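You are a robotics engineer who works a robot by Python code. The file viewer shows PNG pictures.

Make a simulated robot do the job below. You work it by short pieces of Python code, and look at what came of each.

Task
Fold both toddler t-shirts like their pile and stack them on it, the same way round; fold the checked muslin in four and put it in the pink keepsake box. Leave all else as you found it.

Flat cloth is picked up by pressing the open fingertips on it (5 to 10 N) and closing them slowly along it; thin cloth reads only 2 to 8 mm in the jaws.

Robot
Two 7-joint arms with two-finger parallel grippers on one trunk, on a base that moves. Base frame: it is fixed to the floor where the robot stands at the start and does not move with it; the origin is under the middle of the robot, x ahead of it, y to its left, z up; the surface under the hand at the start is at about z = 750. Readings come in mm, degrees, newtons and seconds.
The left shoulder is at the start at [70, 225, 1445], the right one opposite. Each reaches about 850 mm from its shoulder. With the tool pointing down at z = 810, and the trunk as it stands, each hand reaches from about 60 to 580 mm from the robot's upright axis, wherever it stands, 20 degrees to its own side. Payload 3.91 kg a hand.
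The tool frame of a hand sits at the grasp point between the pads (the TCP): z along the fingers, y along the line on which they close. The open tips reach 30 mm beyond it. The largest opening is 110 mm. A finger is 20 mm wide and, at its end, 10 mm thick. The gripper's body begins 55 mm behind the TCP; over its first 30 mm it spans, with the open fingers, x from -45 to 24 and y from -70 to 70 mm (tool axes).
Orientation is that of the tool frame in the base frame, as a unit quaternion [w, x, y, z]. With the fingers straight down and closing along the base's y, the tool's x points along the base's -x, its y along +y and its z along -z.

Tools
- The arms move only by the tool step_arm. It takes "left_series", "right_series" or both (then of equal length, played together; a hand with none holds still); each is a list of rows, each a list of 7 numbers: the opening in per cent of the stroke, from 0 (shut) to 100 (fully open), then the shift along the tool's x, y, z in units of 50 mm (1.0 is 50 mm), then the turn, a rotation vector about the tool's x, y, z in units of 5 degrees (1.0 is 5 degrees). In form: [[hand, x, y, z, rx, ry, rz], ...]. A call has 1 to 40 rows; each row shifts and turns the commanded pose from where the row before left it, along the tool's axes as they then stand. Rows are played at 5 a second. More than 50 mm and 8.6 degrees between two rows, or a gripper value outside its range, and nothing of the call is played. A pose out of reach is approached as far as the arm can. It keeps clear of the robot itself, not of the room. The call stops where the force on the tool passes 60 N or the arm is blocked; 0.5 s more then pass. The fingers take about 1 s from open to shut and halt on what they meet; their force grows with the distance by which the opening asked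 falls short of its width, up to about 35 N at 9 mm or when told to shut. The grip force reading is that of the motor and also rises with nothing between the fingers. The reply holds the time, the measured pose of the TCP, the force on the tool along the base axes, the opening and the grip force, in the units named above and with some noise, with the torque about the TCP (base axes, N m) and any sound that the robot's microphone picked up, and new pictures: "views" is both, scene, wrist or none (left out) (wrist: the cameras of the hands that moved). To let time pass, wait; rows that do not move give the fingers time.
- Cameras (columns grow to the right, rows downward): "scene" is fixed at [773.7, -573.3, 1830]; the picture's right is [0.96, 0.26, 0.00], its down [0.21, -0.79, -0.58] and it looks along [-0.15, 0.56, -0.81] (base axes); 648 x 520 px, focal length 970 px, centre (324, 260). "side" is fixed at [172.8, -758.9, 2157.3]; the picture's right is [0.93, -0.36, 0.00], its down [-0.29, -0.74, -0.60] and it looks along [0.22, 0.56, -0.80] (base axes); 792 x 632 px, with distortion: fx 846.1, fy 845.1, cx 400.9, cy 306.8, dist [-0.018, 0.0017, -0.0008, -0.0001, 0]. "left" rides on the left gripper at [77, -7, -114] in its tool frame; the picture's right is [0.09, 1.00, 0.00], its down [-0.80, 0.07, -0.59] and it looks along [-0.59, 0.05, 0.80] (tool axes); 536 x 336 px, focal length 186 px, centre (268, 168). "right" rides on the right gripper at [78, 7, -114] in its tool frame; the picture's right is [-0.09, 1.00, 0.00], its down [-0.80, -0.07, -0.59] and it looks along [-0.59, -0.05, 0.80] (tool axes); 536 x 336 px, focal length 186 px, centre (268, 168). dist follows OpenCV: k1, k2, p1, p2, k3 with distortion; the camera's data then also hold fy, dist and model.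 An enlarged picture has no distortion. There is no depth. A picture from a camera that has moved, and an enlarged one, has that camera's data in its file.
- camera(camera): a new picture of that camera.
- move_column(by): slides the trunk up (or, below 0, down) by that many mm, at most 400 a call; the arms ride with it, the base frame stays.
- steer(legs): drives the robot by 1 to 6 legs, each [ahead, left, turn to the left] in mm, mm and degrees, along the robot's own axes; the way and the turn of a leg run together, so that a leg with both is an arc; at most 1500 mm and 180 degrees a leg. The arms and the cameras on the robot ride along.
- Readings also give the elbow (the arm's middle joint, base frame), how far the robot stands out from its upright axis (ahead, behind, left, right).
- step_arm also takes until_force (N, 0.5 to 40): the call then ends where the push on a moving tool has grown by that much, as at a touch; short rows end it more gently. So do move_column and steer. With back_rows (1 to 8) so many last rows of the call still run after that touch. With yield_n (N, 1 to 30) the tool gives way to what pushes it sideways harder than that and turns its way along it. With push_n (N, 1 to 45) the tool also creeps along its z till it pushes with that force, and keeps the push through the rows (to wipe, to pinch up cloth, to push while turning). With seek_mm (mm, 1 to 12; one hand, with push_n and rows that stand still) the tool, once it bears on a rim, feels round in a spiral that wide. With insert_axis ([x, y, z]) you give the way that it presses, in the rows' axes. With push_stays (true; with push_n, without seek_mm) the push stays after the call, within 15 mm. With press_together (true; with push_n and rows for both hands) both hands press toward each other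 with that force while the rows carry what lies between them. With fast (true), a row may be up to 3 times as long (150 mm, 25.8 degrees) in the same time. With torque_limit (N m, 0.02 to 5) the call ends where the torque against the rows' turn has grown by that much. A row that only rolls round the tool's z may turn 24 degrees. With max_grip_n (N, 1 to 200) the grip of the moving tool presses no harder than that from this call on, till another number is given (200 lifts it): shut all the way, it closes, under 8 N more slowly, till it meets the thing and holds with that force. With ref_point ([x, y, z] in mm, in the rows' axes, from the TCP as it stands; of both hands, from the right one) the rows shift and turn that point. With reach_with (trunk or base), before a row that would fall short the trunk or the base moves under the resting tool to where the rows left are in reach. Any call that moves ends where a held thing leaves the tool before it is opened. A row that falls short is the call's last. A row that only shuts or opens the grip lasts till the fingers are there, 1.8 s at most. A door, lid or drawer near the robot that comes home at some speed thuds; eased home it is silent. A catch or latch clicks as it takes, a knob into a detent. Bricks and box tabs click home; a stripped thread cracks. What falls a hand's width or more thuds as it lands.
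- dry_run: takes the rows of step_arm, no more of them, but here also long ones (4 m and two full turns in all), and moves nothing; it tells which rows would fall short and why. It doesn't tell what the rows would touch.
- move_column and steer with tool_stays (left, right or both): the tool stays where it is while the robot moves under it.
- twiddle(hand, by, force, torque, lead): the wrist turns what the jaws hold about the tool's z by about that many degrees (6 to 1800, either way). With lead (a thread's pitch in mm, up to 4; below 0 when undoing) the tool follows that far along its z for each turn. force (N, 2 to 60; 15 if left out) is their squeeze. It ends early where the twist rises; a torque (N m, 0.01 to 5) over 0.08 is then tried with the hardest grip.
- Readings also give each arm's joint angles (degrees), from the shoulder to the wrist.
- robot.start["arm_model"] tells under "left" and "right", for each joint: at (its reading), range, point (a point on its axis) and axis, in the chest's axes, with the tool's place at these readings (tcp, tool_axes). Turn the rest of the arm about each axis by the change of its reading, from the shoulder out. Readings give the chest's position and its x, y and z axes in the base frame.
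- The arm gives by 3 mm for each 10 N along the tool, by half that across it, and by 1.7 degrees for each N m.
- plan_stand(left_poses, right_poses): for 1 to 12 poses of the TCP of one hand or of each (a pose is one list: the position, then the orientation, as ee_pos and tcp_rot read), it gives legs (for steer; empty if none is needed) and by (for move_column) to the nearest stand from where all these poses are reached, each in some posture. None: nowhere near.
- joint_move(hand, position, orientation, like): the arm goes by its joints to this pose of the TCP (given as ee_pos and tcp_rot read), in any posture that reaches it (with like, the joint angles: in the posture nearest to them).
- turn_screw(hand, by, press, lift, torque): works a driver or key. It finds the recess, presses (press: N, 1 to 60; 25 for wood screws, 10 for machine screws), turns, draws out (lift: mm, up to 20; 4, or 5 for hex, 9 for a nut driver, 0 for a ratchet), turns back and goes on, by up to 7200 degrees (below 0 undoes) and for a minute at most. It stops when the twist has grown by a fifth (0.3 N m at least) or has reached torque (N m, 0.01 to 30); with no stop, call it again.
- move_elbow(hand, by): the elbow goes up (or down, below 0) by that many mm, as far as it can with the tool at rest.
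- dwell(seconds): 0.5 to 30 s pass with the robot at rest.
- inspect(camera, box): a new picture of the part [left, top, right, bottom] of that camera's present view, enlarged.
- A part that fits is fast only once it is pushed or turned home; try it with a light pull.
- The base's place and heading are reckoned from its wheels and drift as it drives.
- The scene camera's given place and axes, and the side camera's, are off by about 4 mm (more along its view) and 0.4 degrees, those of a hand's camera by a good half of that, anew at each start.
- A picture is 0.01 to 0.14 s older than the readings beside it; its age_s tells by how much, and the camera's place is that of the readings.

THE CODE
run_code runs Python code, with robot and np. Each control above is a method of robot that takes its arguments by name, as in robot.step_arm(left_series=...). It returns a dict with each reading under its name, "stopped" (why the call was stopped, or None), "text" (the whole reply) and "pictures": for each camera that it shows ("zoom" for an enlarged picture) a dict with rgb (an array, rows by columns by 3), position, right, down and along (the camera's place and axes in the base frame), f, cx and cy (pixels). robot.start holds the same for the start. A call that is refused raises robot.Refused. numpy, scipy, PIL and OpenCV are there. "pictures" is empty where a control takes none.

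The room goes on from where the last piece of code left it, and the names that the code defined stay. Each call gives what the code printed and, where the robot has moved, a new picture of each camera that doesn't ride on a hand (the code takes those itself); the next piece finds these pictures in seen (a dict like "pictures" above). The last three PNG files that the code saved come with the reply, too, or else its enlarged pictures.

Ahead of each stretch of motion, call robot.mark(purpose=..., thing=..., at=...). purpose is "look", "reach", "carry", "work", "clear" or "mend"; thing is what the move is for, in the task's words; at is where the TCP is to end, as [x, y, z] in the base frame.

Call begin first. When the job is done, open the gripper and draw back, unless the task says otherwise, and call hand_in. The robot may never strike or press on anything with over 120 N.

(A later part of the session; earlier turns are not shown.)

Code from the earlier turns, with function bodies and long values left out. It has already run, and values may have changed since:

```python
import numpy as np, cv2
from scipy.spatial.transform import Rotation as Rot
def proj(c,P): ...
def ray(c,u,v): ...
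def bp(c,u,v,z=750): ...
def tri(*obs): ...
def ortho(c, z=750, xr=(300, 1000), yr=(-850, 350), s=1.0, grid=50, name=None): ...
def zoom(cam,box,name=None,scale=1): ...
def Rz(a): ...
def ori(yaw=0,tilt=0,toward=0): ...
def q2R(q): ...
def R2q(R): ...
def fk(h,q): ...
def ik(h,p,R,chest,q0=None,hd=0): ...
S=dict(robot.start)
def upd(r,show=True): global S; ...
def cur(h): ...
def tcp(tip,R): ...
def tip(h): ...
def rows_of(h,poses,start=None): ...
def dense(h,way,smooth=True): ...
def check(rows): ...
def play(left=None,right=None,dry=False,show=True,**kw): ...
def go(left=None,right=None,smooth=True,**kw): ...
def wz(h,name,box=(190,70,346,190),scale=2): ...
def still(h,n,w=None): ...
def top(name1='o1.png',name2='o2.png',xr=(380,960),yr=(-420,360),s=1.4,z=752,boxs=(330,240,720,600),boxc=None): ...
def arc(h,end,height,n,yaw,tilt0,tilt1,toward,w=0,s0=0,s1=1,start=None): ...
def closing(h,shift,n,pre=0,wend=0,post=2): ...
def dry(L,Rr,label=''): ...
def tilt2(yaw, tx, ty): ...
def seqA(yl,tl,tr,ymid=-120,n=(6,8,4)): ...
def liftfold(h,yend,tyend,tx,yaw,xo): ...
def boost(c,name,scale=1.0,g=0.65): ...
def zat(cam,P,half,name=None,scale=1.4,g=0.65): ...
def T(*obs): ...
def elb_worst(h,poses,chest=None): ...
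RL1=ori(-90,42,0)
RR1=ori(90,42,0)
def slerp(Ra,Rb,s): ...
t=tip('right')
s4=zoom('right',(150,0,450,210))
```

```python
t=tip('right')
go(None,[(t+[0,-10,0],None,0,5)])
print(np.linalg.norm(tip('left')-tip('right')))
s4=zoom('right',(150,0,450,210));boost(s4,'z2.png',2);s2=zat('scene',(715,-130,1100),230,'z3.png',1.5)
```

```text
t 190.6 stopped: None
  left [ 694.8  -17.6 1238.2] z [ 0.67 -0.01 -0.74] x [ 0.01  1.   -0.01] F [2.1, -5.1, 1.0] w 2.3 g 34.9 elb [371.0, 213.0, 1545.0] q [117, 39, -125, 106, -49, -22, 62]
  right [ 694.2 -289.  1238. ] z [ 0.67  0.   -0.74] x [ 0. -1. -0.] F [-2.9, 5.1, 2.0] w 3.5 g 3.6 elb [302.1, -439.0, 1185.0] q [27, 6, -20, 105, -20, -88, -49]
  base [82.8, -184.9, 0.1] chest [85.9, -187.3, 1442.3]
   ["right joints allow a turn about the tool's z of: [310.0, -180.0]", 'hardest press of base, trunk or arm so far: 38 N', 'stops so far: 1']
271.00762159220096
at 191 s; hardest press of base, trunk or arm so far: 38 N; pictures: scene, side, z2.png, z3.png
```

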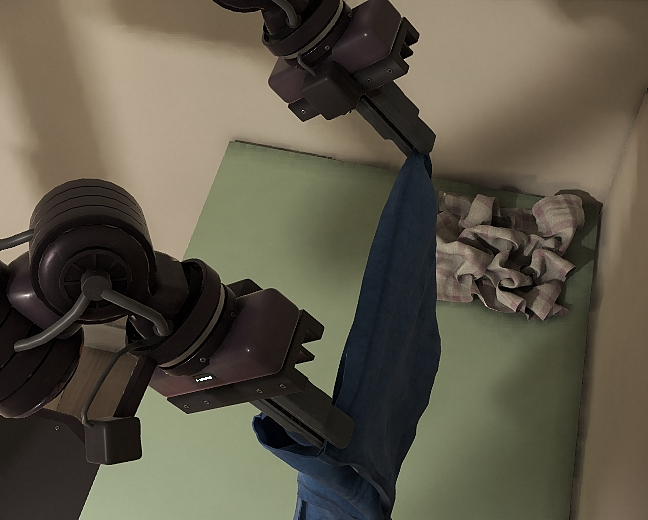

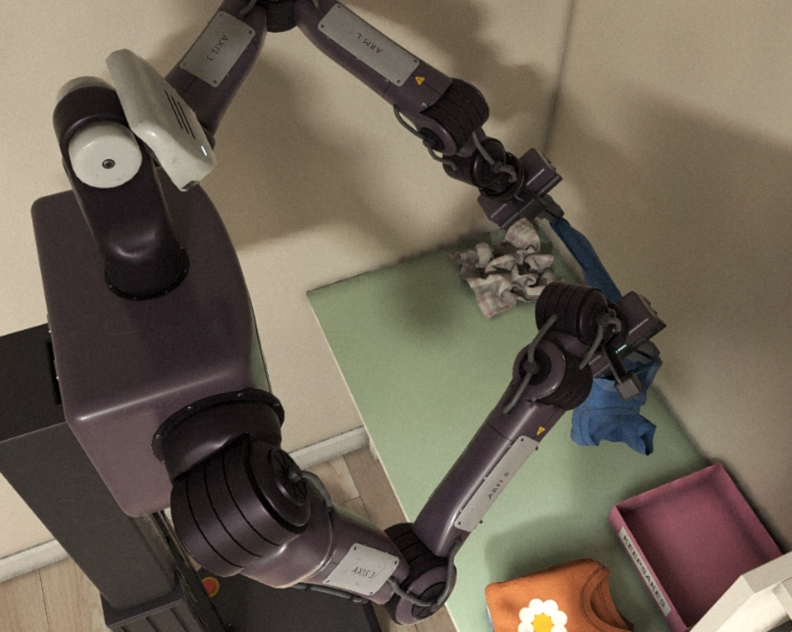

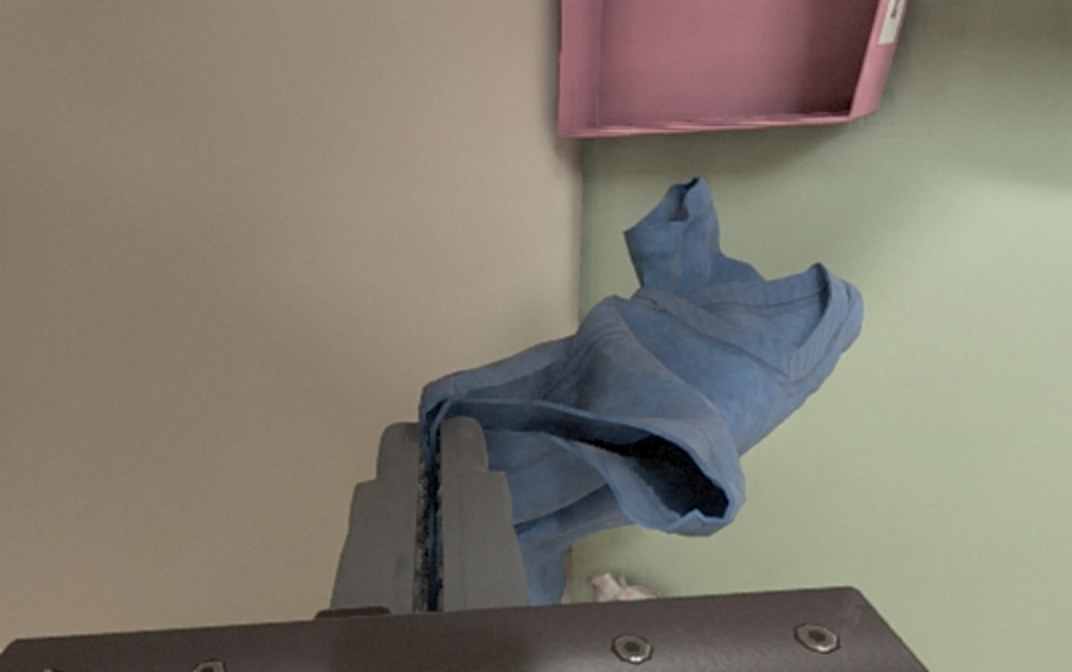

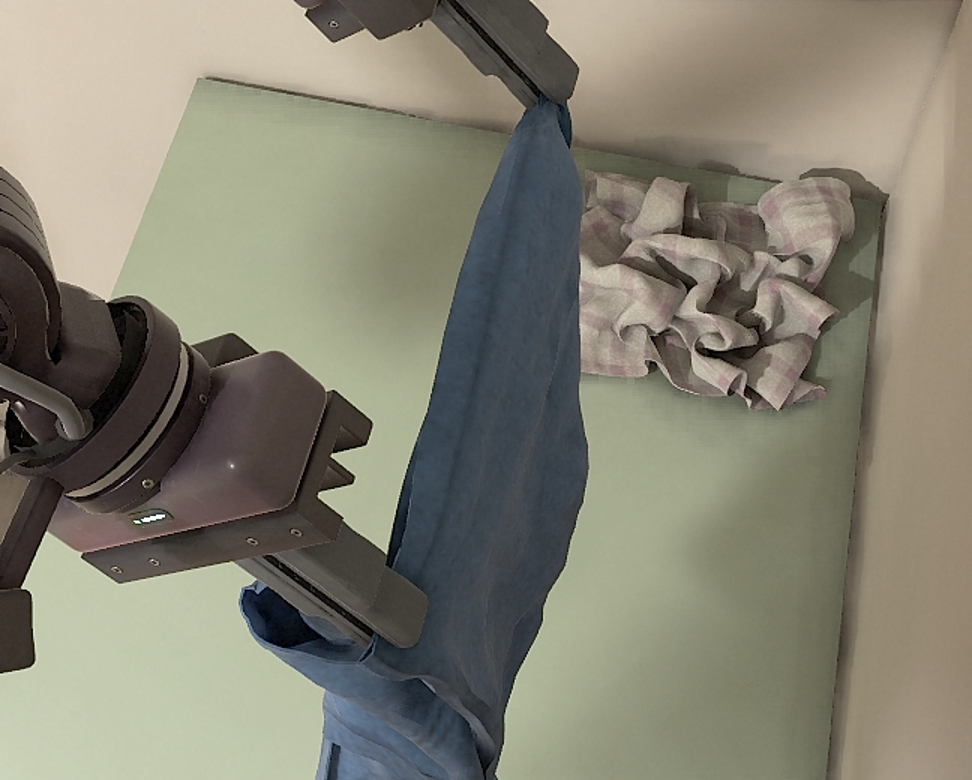

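```python
tl,tr=tip('left'),tip('right');Rb=cur('right')[1];RG=Rz(45)@ori(0,70,0)
L=[];Rr=[];n=12
for i in range(1,n+1):
    s=i/n;pl=tl+(np.array([715,-80,1240])-tl)*s;a_=np.radians(70*s)
    u=np.array([-0.1*s,-np.cos(a_),-np.sin(a_)]);u/=np.linalg.norm(u)
    L.append((pl,RL1,0,1));Rr.append((pl+u*(262-14*s),slerp(Rb,RG,s),0,1))
e=Rr[-1][0];L+=[(None,None,0,7)];Rr+=[(e,None,50,3),(e-RG[:,2]*70+[0,0,15],None,50,4)]
print(elb_worst('left',dense('left',L)),elb_worst('right',dense('right',Rr)));r=go(L,Rr,dry=True)
```

```text
[29, 32, 35, 38, 41, 44, 47, 50, 54, 57, 60, 63, 64, 64, 64, 64, 64, 64, 64] [19, 18, 18, 18, 19, 21, 24, 29, 36, 46, 57, 68, 70, 70, 67, 57, 46, 37, 30]
{'left_series': (np.float64(5.8), np.float64(0.6), 19), 'right_series': (np.float64(24.3), np.float64(6.4), 19)}
every row is in reach
at 191 s; hardest press of base, trunk or arm so far: 38 N; pictures: scene, side
```

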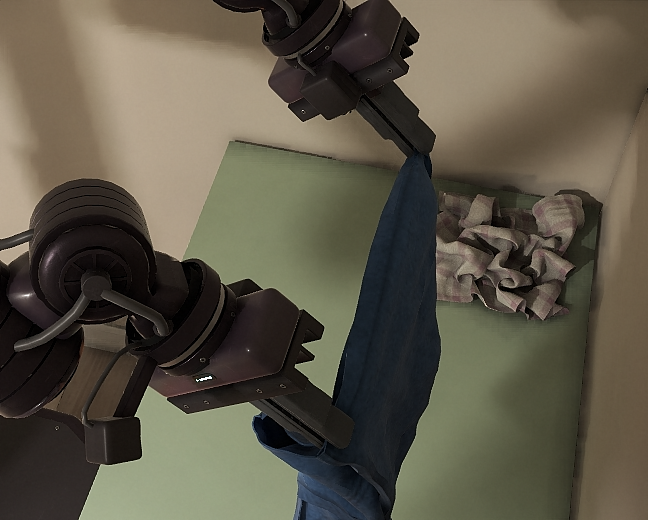

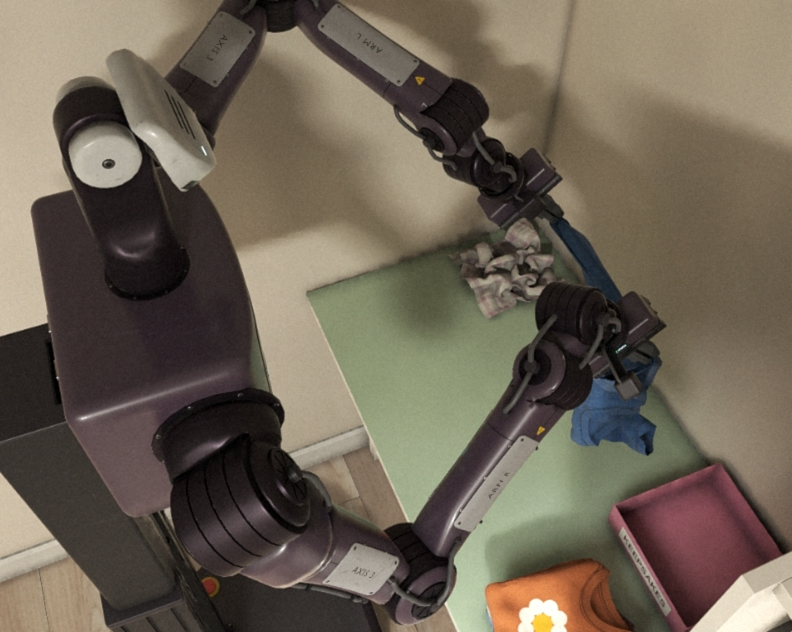

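```python
robot.mark(purpose='mend',thing='blue t-shirt',at=(e-RG[:,2]*100).tolist())
go(L,Rr,max_grip_n=200);robot.dwell(seconds=1.5)
```

```text
t 196.2 stopped: None
  left [ 694.9  -78.6 1262. ] z [ 0.67  0.01 -0.74] x [-0.01  1.    0.01] F [1.6, 0.5, -0.2] w 2.3 g 34.8 elb [396.0, 162.0, 1560.0] q [118, 28, -120, 102, -57, -20, 72]
  right [ 623.5 -234.2 1056.8] z [ 0.67  0.66 -0.35] x [-0.25 -0.24 -0.94] F [1.9, -2.2, 4.3] w 50.5 g 0.0 elb [154.0, -418.0, 1142.0] q [-3, 1, -1, 94, -44, -20, 1]
  base [82.8, -184.9, 0.1] chest [84.6, -188.3, 1442.2]
   ["left joints allow a turn about the tool's z of: [260.0, -110.0]", "right joints allow a turn about the tool's z of: [40.0, -260.0]", 'hardest press of base, trunk or arm so far: 38 N', 'stops so far: 1']
at 198 s; hardest press of base, trunk or arm so far: 38 N; pictures: scene, side
```

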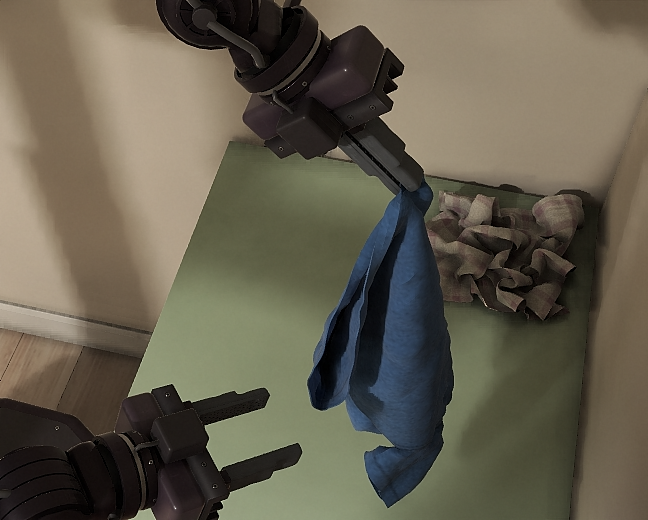

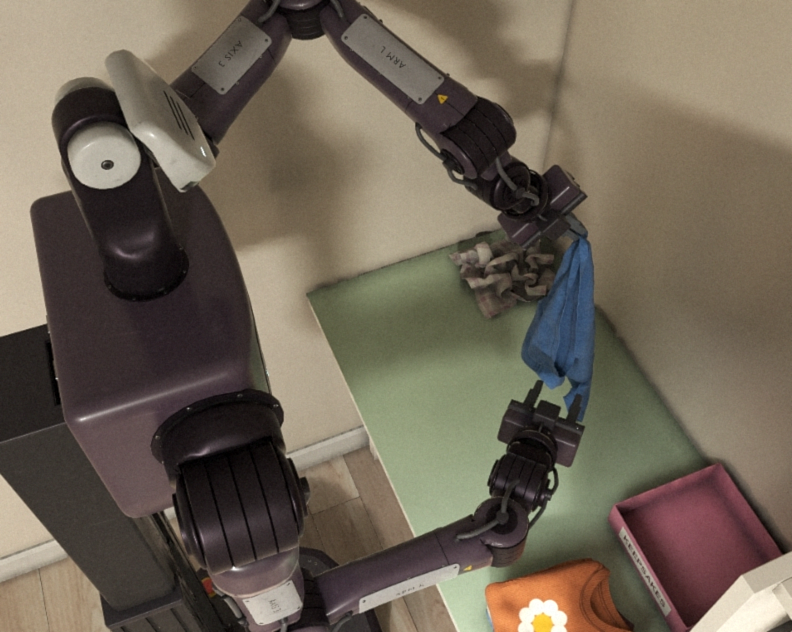

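```python
s1=zat('side',(700,-120,1020),190,'z1.png',1.3);s2=zat('scene',(700,-120,1020),190,'z3.png',1.5)
s4=zoom('right',(110,0,426,220));boost(s4,'z2.png',2);s4['sc']=2
```

```text
at 200 s; hardest press of base, trunk or arm so far: 38 N; pictures: z1.png, z3.png, z2.png
```

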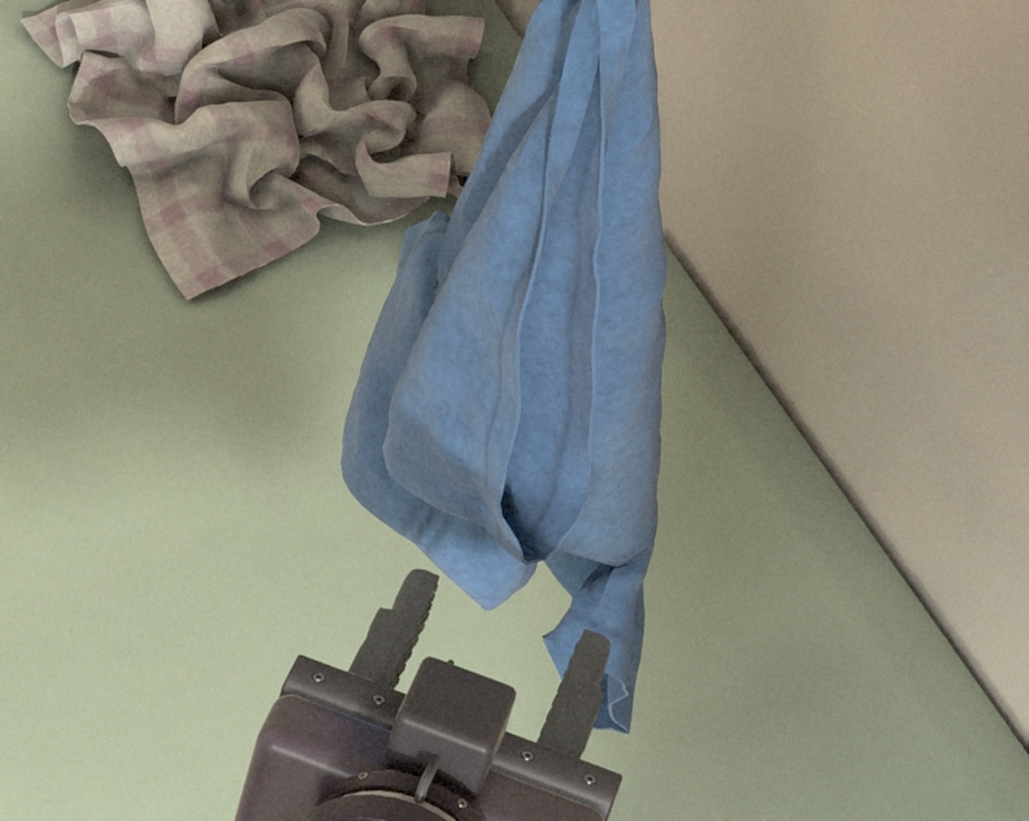

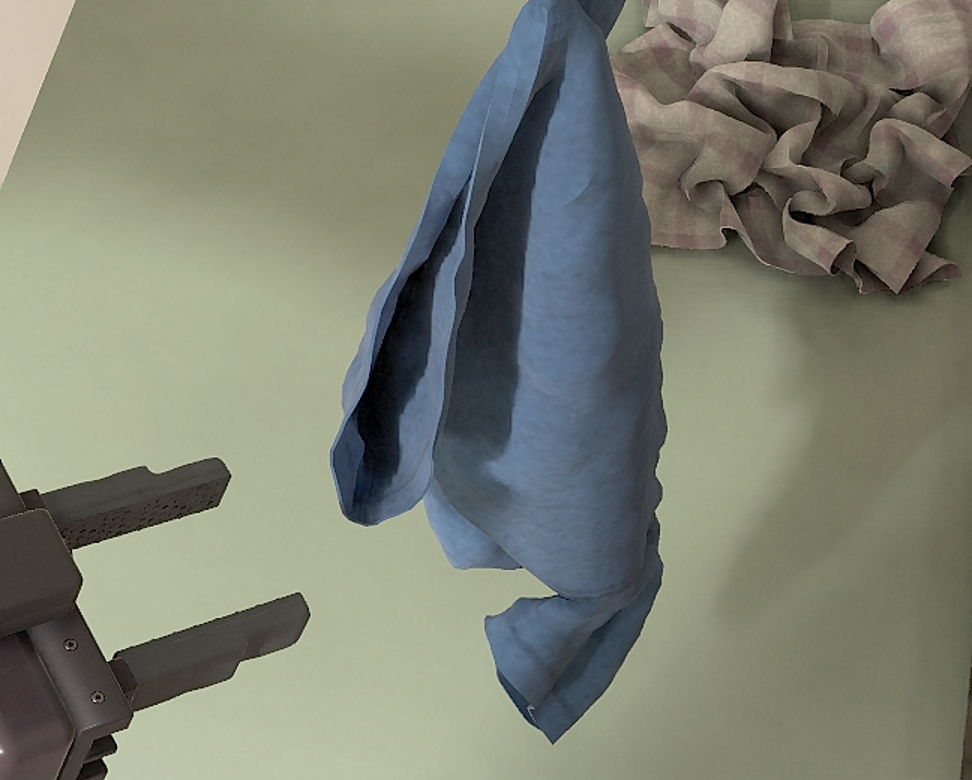

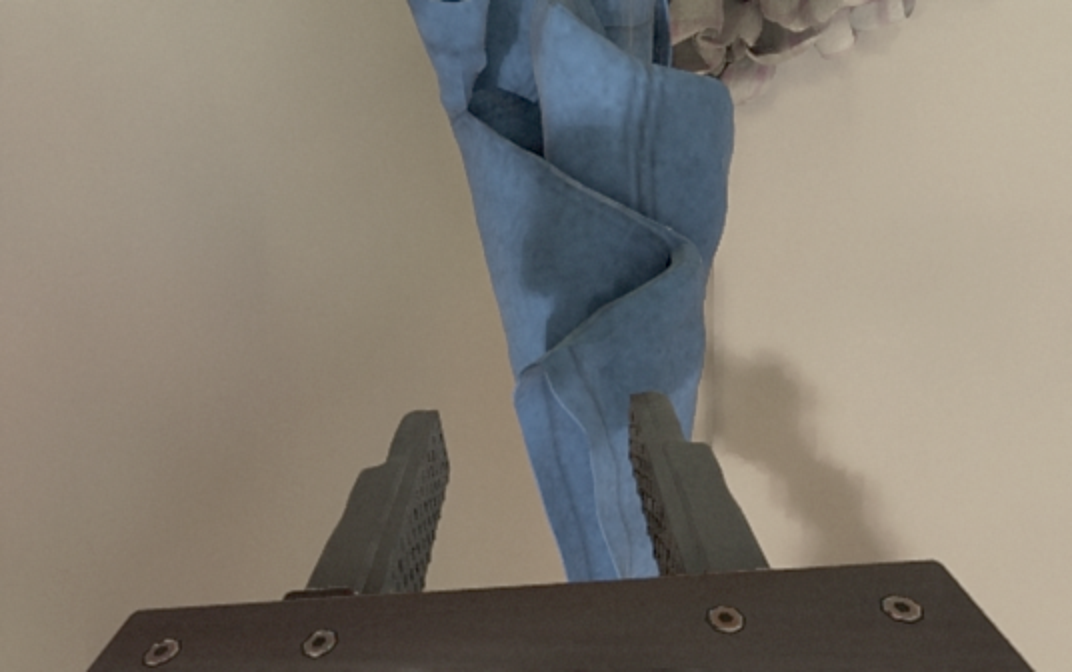

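```python
print('corner',T((s4,526,371),(s1,531,560),(s2,362,525)))
print('bend',T((s4,700,255),(s1,388,470)))
print('front layer',T((s4,585,430),(s1,500,505),(s2,333,455)))
print('back layer',T((s4,515,400),(s1,578,520),(s2,425,490)))
print(tip('right'),tip('left'))
s7=zoom('right',(215,70,345,170));boost(s7,'z2.png',2);s7['sc']=2
```

```text
corner (array([ 670., -189., 1031.]), 7.3)
bend (array([ 655., -111.,  993.]), 0.5)
front layer (array([ 657., -176., 1054.]), 8.1)
back layer (array([ 690., -180., 1042.]), 5.5)
[ 643.55 -214.49 1046.33] [ 715.01  -78.22 1239.74]
at 200 s; hardest press of base, trunk or arm so far: 38 N; pictures: z2.png
```

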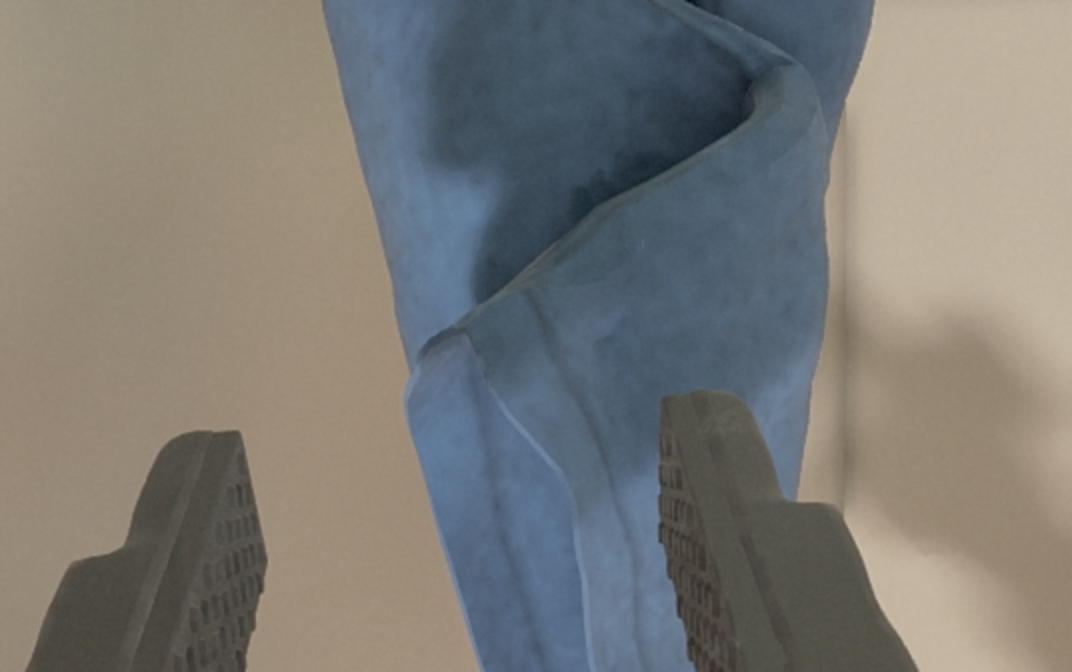

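```python
RG=Rz(80)@ori(0,66,0);G=np.array([673,-160,1043.])
way=[(G-RG[:,2]*62,RG,58,5),(G,RG,58,5)]
w=elb_worst('right',dense('right',way));print(w);r=go(None,way,dry=True)
if 'every row' in r['text']:
    robot.mark(purpose='mend',thing='blue t-shirt',at=tcp(G,RG).tolist())
    P=dense('right',way)
    play(None,P[:3]) if min(w)<5 else None
    if min(w)>=5: play(None,P)
    elif S['right_elbow'][1]>-520: play(None,P[3:])
    s4=zoom('right',(170,40,366,190));boost(s4,'z2.png',2);s2=zat('scene',G,80,'z3.png',1.5)
```

```text
[27, 26, 27, 29, 36, 40, 46, 53, 61, 69]
{'right_series': (np.float64(12.4), np.float64(7.1), 10)}
every row is in reach
t 202.4 stopped: None
  left [ 695.3  -78.6 1261.5] z [ 0.67  0.01 -0.74] x [-0.01  1.    0.01] F [2.2, -0.5, -0.3] w 2.3 g 34.4 elb [396.0, 162.0, 1560.0] q [118, 28, -120, 102, -57, -20, 72]
  right [ 668.9 -186.9 1055.1] z [ 0.16  0.9  -0.41] x [-0.07 -0.4  -0.91] F [3.7, -4.2, 4.0] w 56.5 g 0.0 elb [342.0, -460.0, 1216.0] q [37, 10, -20, 49, -70, -3, -1]
  base [82.8, -184.9, 0.1] chest [86.5, -188.1, 1441.7]
   ["right joints allow a turn about the tool's z of: [200.0, -270.0]", 'hardest press of base, trunk or arm so far: 38 N', 'stops so far: 1']
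at 202 s; hardest press of base, trunk or arm so far: 38 N; pictures: scene, side, z2.png, z3.png
```

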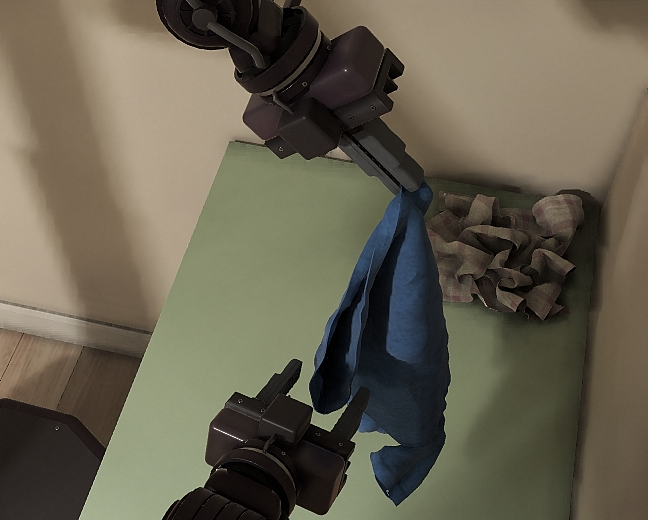

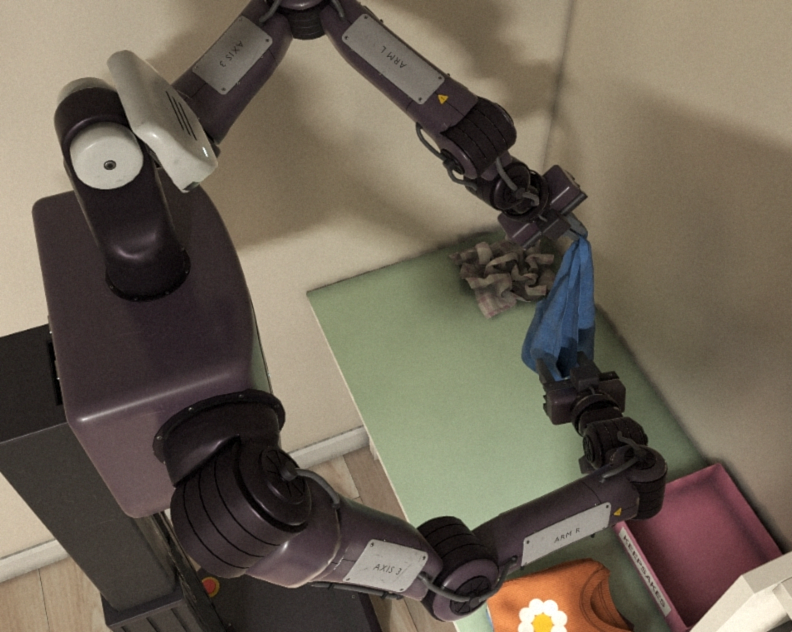

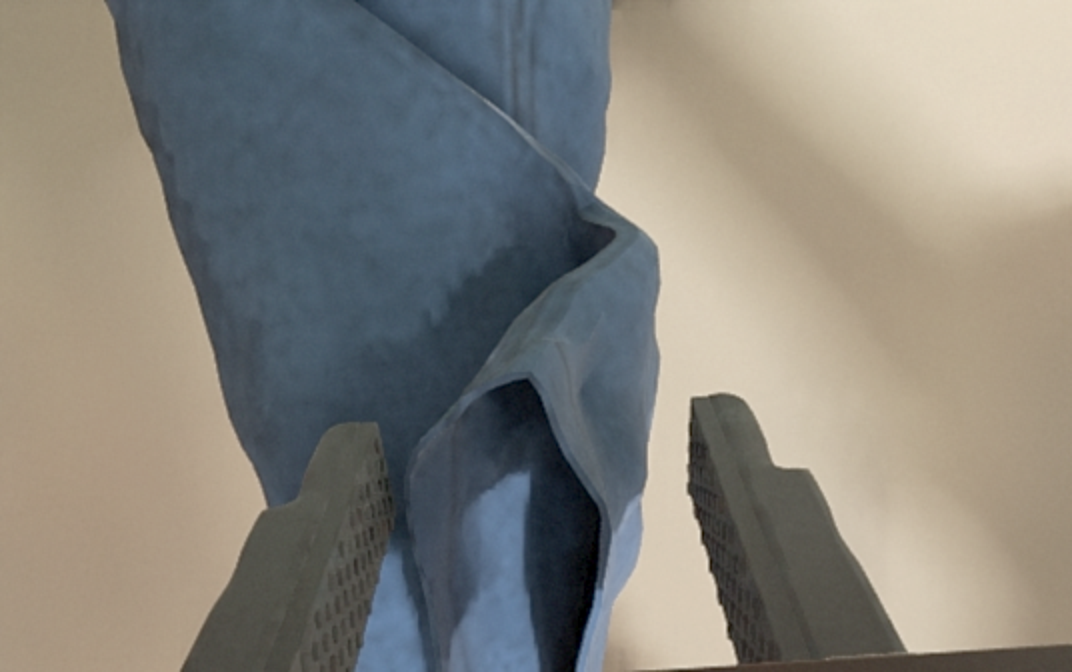

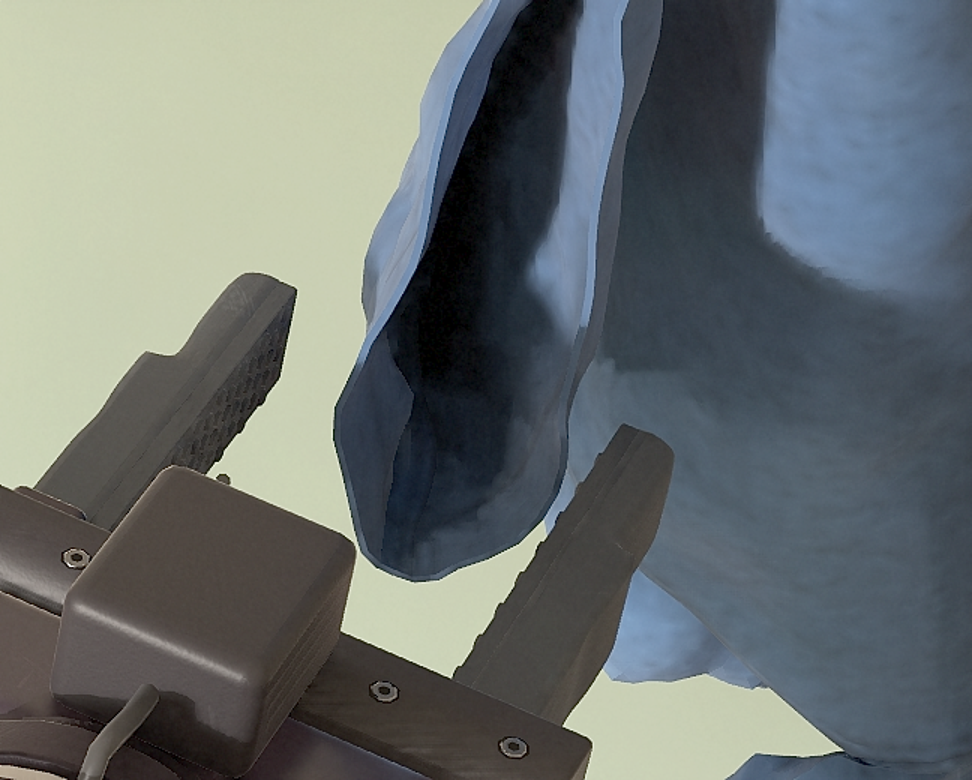

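```python
t=tip('right')
go(None,[(t+[1,3,-1],None,0,5),(None,None,0,3)])
tl,tr=tip('left'),tip('right');d0=np.linalg.norm(tl-tr);u0=(tr-tl)/d0;print(d0,S['right_gripper_width'])
Rb=cur('right')[1];L=[];Rr=[];n=14;om=np.arccos(u0@[0,-1,0])
for i in range(1,n+1):
    s=i/n;pl=tl+(np.array([740,25,1200])-tl)*s
    u=u0*np.sin((1-s)*om)+np.array([0,-1,0])*np.sin(s*om);u/=np.linalg.norm(u)
    L.append((pl,RL1,0,1));Rr.append((pl+u*(d0+(258-d0)*s),slerp(Rb,RR1,s),0,1))
wl,wr=elb_worst('left',dense('left',L)),elb_worst('right',dense('right',Rr));print(wl,wr);r=go(L,Rr,dry=True)
if 'every row' in r['text'] and min(wl+wr)>5 and S['right_gripper_width']>0.8:
    robot.mark(purpose='work',thing='blue t-shirt',at=[720,-233,1222])
    go(L,Rr);robot.dwell(seconds=0.5)
    s1=zat('side',(740,-110,1000),300,'z1.png',1.3);s2=zat('scene',(740,-110,1000),300,'z3.png',1.5)
    s4=zoom('right',(100,0,536,270));boost(s4,'z2.png',2);s4['sc']=2
```

```text
t 210.2 stopped: None
  left [ 695.3  -78.6 1261.5] z [ 0.67  0.01 -0.74] x [-0.01  1.    0.01] F [2.3, -0.6, -0.1] w 2.3 g 34.8 elb [396.0, 162.0, 1560.0] q [118, 28, -120, 102, -57, -20, 72]
  right [ 669.8 -183.6 1054.6] z [ 0.16  0.9  -0.41] x [-0.07 -0.4  -0.91] F [3.6, -4.6, 3.7] w 2.9 g 6.5 elb [344.0, -457.0, 1217.0] q [37, 10, -20, 49, -70, -3, -1]
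  base [82.8, -184.9, 0.1] chest [86.5, -188.1, 1441.7]
   ["right joints allow a turn about the tool's z of: [200.0, -270.0]", 'hardest press of base, trunk or arm so far: 38 N', 'stops so far: 1']
215.76265728582123 2.9
[59, 55, 51, 47, 43, 40, 36, 33, 30, 27, 24, 22, 19, 17] [59, 50, 42, 36, 32, 29, 27, 26, 26, 28, 32, 38, 46, 58]
{'left_series': (np.float64(8.4), np.float64(0.7), 14), 'right_series': (np.float64(19.2), np.float64(5.3), 14)}
every row is in reach
t 213.5 stopped: None
  left [ 719.7   26.2 1220.6] z [ 0.67 -0.01 -0.74] x [ 0.01  1.   -0.01] F [1.7, -3.0, -0.6] w 2.3 g 35.7 elb [362.0, 235.0, 1520.0] q [113, 44, -124, 101, -44, -21, 52]
  right [ 719.5 -229.7 1222.7] z [ 0.67  0.   -0.74] x [ 0. -1.  0.] F [-1.6, 1.0, 0.9] w 2.9 g 6.8 elb [392.0, -461.0, 1270.0] q [52, 12, -38, 85, -74, -75, 20]
  base [82.8, -184.9, 0.1] chest [86.7, -185.9, 1441.6]
   ["left joints allow a turn about the tool's z of: [230.0, -130.0]", "right joints allow a turn about the tool's z of: [300.0, -260.0]", 'hardest press of base, trunk or arm so far: 38 N', 'stops so far: 1']
at 216 s; hardest press of base, trunk or arm so far: 38 N; pictures: scene, side, z1.png, z3.png, z2.png
```

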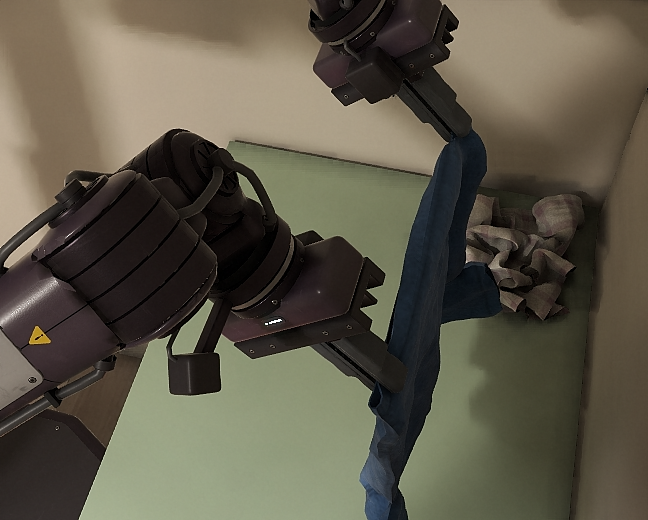

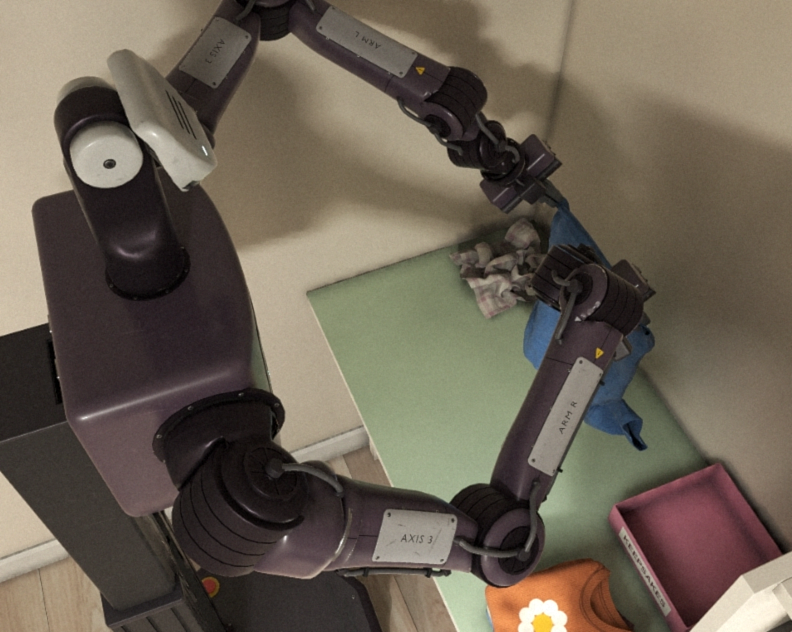

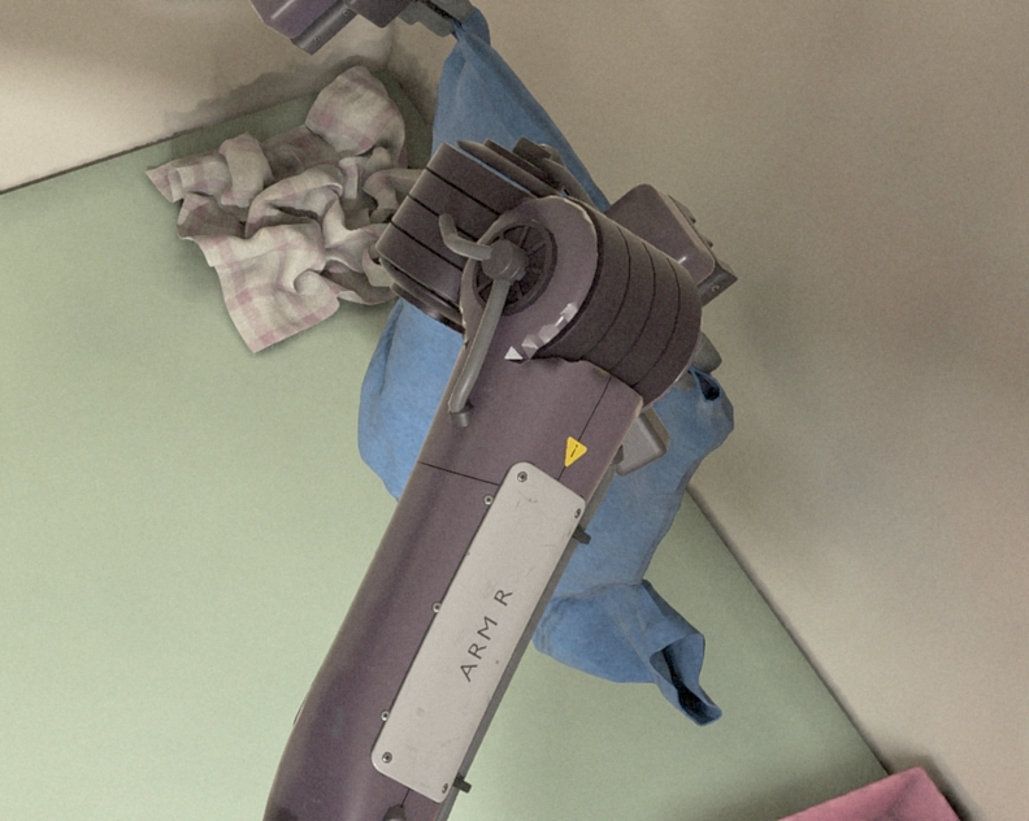

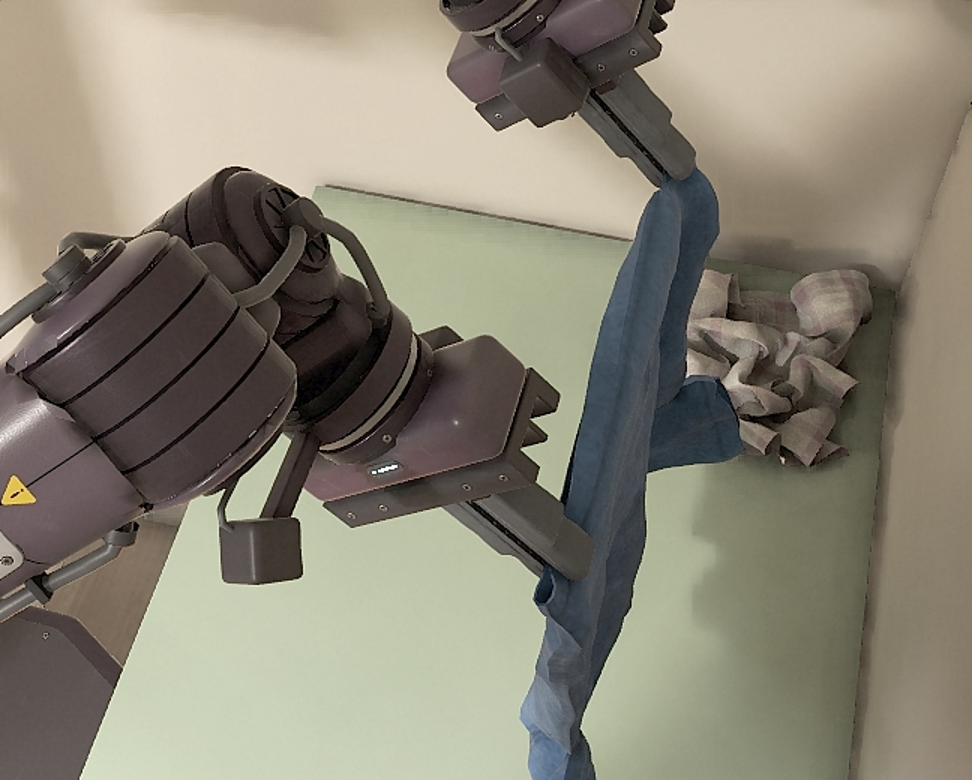

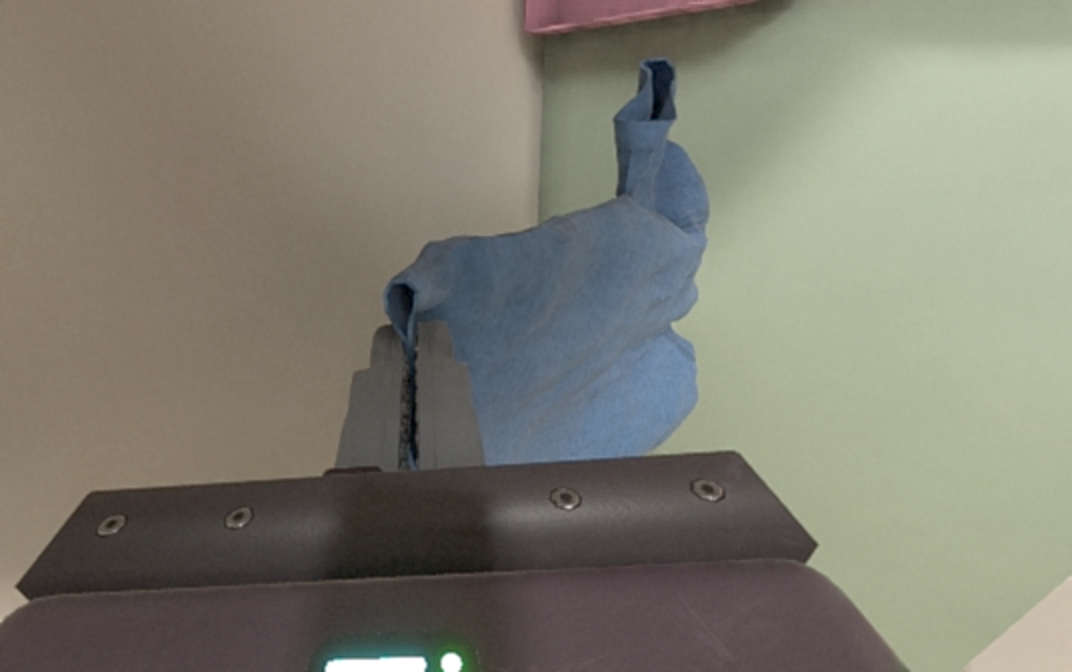

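```python
path=[((800,1185),42,3),((852,1150),42,3),((848,1125),42,2),((805,1098),42,3),((700,1012),44,5),((580,905),46,6),((495,815),48,5),((462,775),50,3),((432,768),50,3)]
yc=-80;L=[];Rr=[]
for (x,z),tl_,n in path:
    yy=yc-(x-432)*0.0
    L.append(((x-4,yy+128,z),Rot.from_euler('x',10,degrees=True).as_matrix()@ori(-90,tl_,0),0,n));Rr.append(((x+4,yy-128,z),ori(90,tl_,0),0,n))
print(L[0][1][:,2])
wl,wr=elb_worst('left',dense('left',L)),elb_worst('right',dense('right',Rr));print(wl,wr);r=go(L,Rr,dry=True)
if 'every row' in r['text'] and min(wl+wr)>3:
    robot.mark(purpose='work',thing='blue t-shirt',at=[410,-208,787])
    go(L,Rr)
    a,b=top(xr=(360,960),yr=(-400,300),s=1.5,boxs=(340,260,700,580))
```

```text
[ 0.67  0.13 -0.73]
[25, 37, 51, 62, 76, 88, 93, 91, 85, 76, 68, 58, 50, 43, 37, 32, 28, 26, 25, 24, 24, 25, 28, 32, 36, 42, 48, 55, 62, 68, 69, 69, 70] [76, 93, 111, 127, 143, 157, 163, 161, 152, 142, 133, 123, 114, 108, 104, 101, 100, 100, 102, 105, 109, 115, 122, 130, 140, 150, 162, 173, 185, 195, 200, 203, 206]
{'left_series': (np.float64(27.4), np.float64(3.4), 33), 'right_series': (np.float64(27.4), np.float64(0.7), 33)}
every row is in reach
t 222.7 stopped: None
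  left [403.3  44.2 787.9] z [ 0.76  0.11 -0.64] x [0.   0.98 0.18] F [2.6, -2.3, 0.3] w 2.3 g 35.2 elb [247.0, 185.0, 1200.0] q [24, 33, -124, 69, 57, -47, -15]
  right [ 410.6 -208.3  789.2] z [ 0.76 -0.01 -0.64] x [-0.   -1.    0.01] F [-1.4, 0.9, 2.9] w 2.9 g 7.1 elb [308.0, -421.0, 1187.0] q [34, 4, -138, 61, 34, -67, 18]
  base [82.8, -184.9, 0.1] chest [82.6, -186.8, 1442.2]
   ["left joints allow a turn about the tool's z of: [170.0, -270.0]", "right joints allow a turn about the tool's z of: [250.0, -220.0]", 'hardest press of base, trunk or arm so far: 38 N', 'stops so far: 1']
at 223 s; hardest press of base, trunk or arm so far: 38 N; pictures: scene, side, o1.png, o2.png
```

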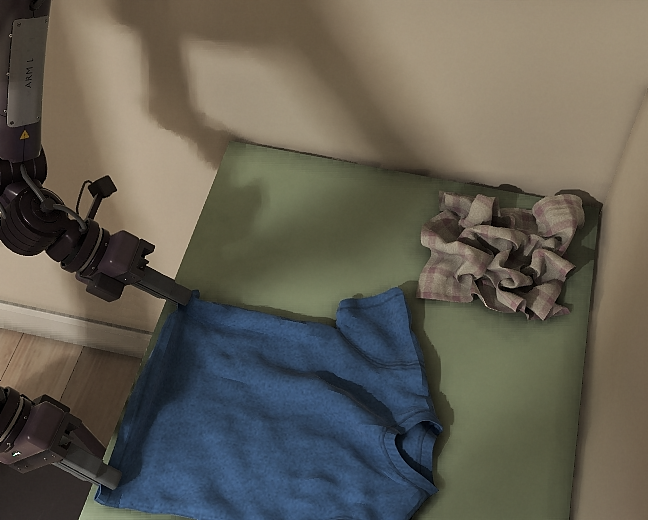

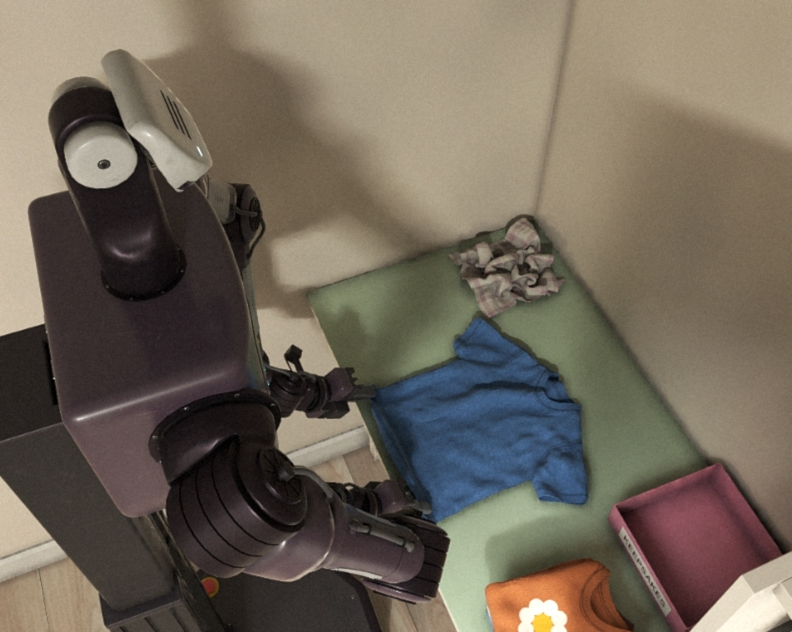

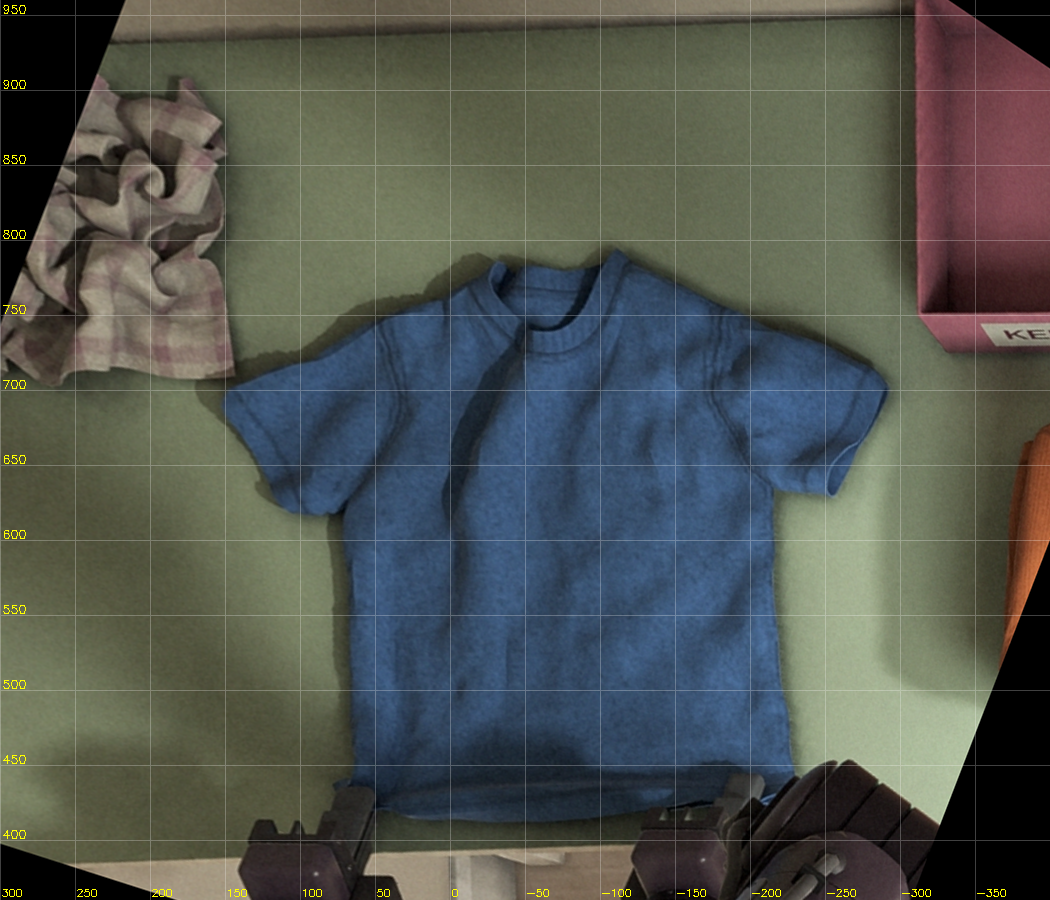

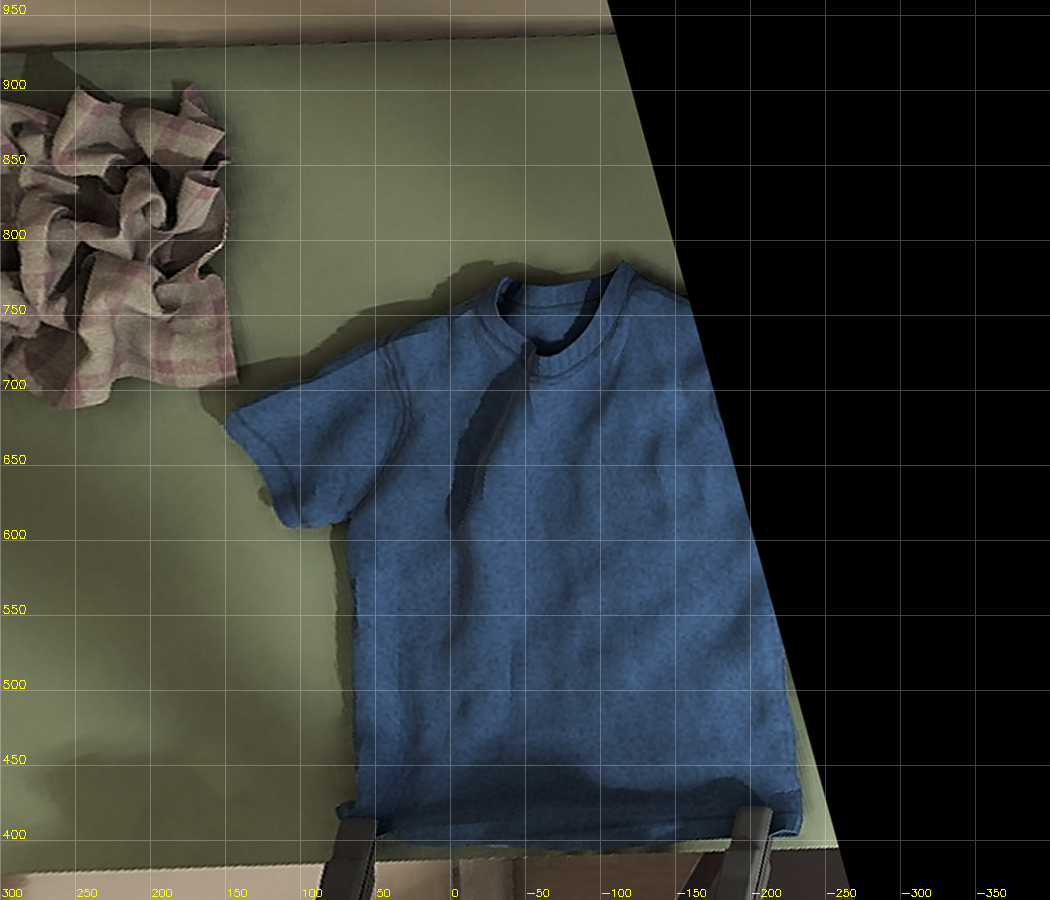

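```python
def lean(deg,R): return Rot.from_euler('x',deg,degrees=True).as_matrix()@R
yc=-105
def pair(path,half=128):
    L=[];Rr=[]
    for (x,z),tl_,ln,n in path:
        L.append(((x-4,yc+half,z),lean(ln,ori(-90,tl_,0)),0,n));Rr.append(((x+4,yc-half,z),lean(ln*0.3,ori(90,tl_,0)),0,n))
    return L,Rr
path=[((455,880),38,20,5),((475,1050),25,26,7),((470,1170),18,26,5),((468,1172),18,26,2),((475,1128),16,26,3),((520,1098),15,24,3),((610,1035),15,18,5),((720,950),15,10,6)]
L,Rr=pair(path)
wl,wr=elb_worst('left',dense('left',L)),elb_worst('right',dense('right',Rr));print(wl,wr);r=go(L,Rr,dry=True)
```

```text
[58, 50, 44, 40, 37, 31, 26, 22, 19, 17, 16, 16, 14, 12, 11, 10, 10, 10, 10, 11, 13, 16, 18, 22, 26, 29, 34, 39, 46, 53, 62, 71, 82, 95, 110, 128] [177, 151, 128, 108, 91, 77, 66, 57, 48, 41, 34, 30, 26, 23, 21, 20, 20, 20, 20, 20, 20, 21, 22, 23, 25, 28, 33, 38, 45, 53, 64, 76, 90, 107, 128, 153]
{'left_series': (np.float64(24.9), np.float64(3.0), 36), 'right_series': (np.float64(25.1), np.float64(2.7), 36)}
left hand would fall short: row 16, 17, 18 (row 16: joint 6 at its end (1 is at the shoulder); short by 23.0 mm and 1.0 degrees; another posture of the arm reaches the last pose; with reach_with the robot looks for a place from which the rows are in reach)
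at 223 s; hardest press of base, trunk or arm so far: 38 N; pictures: scene, side
```

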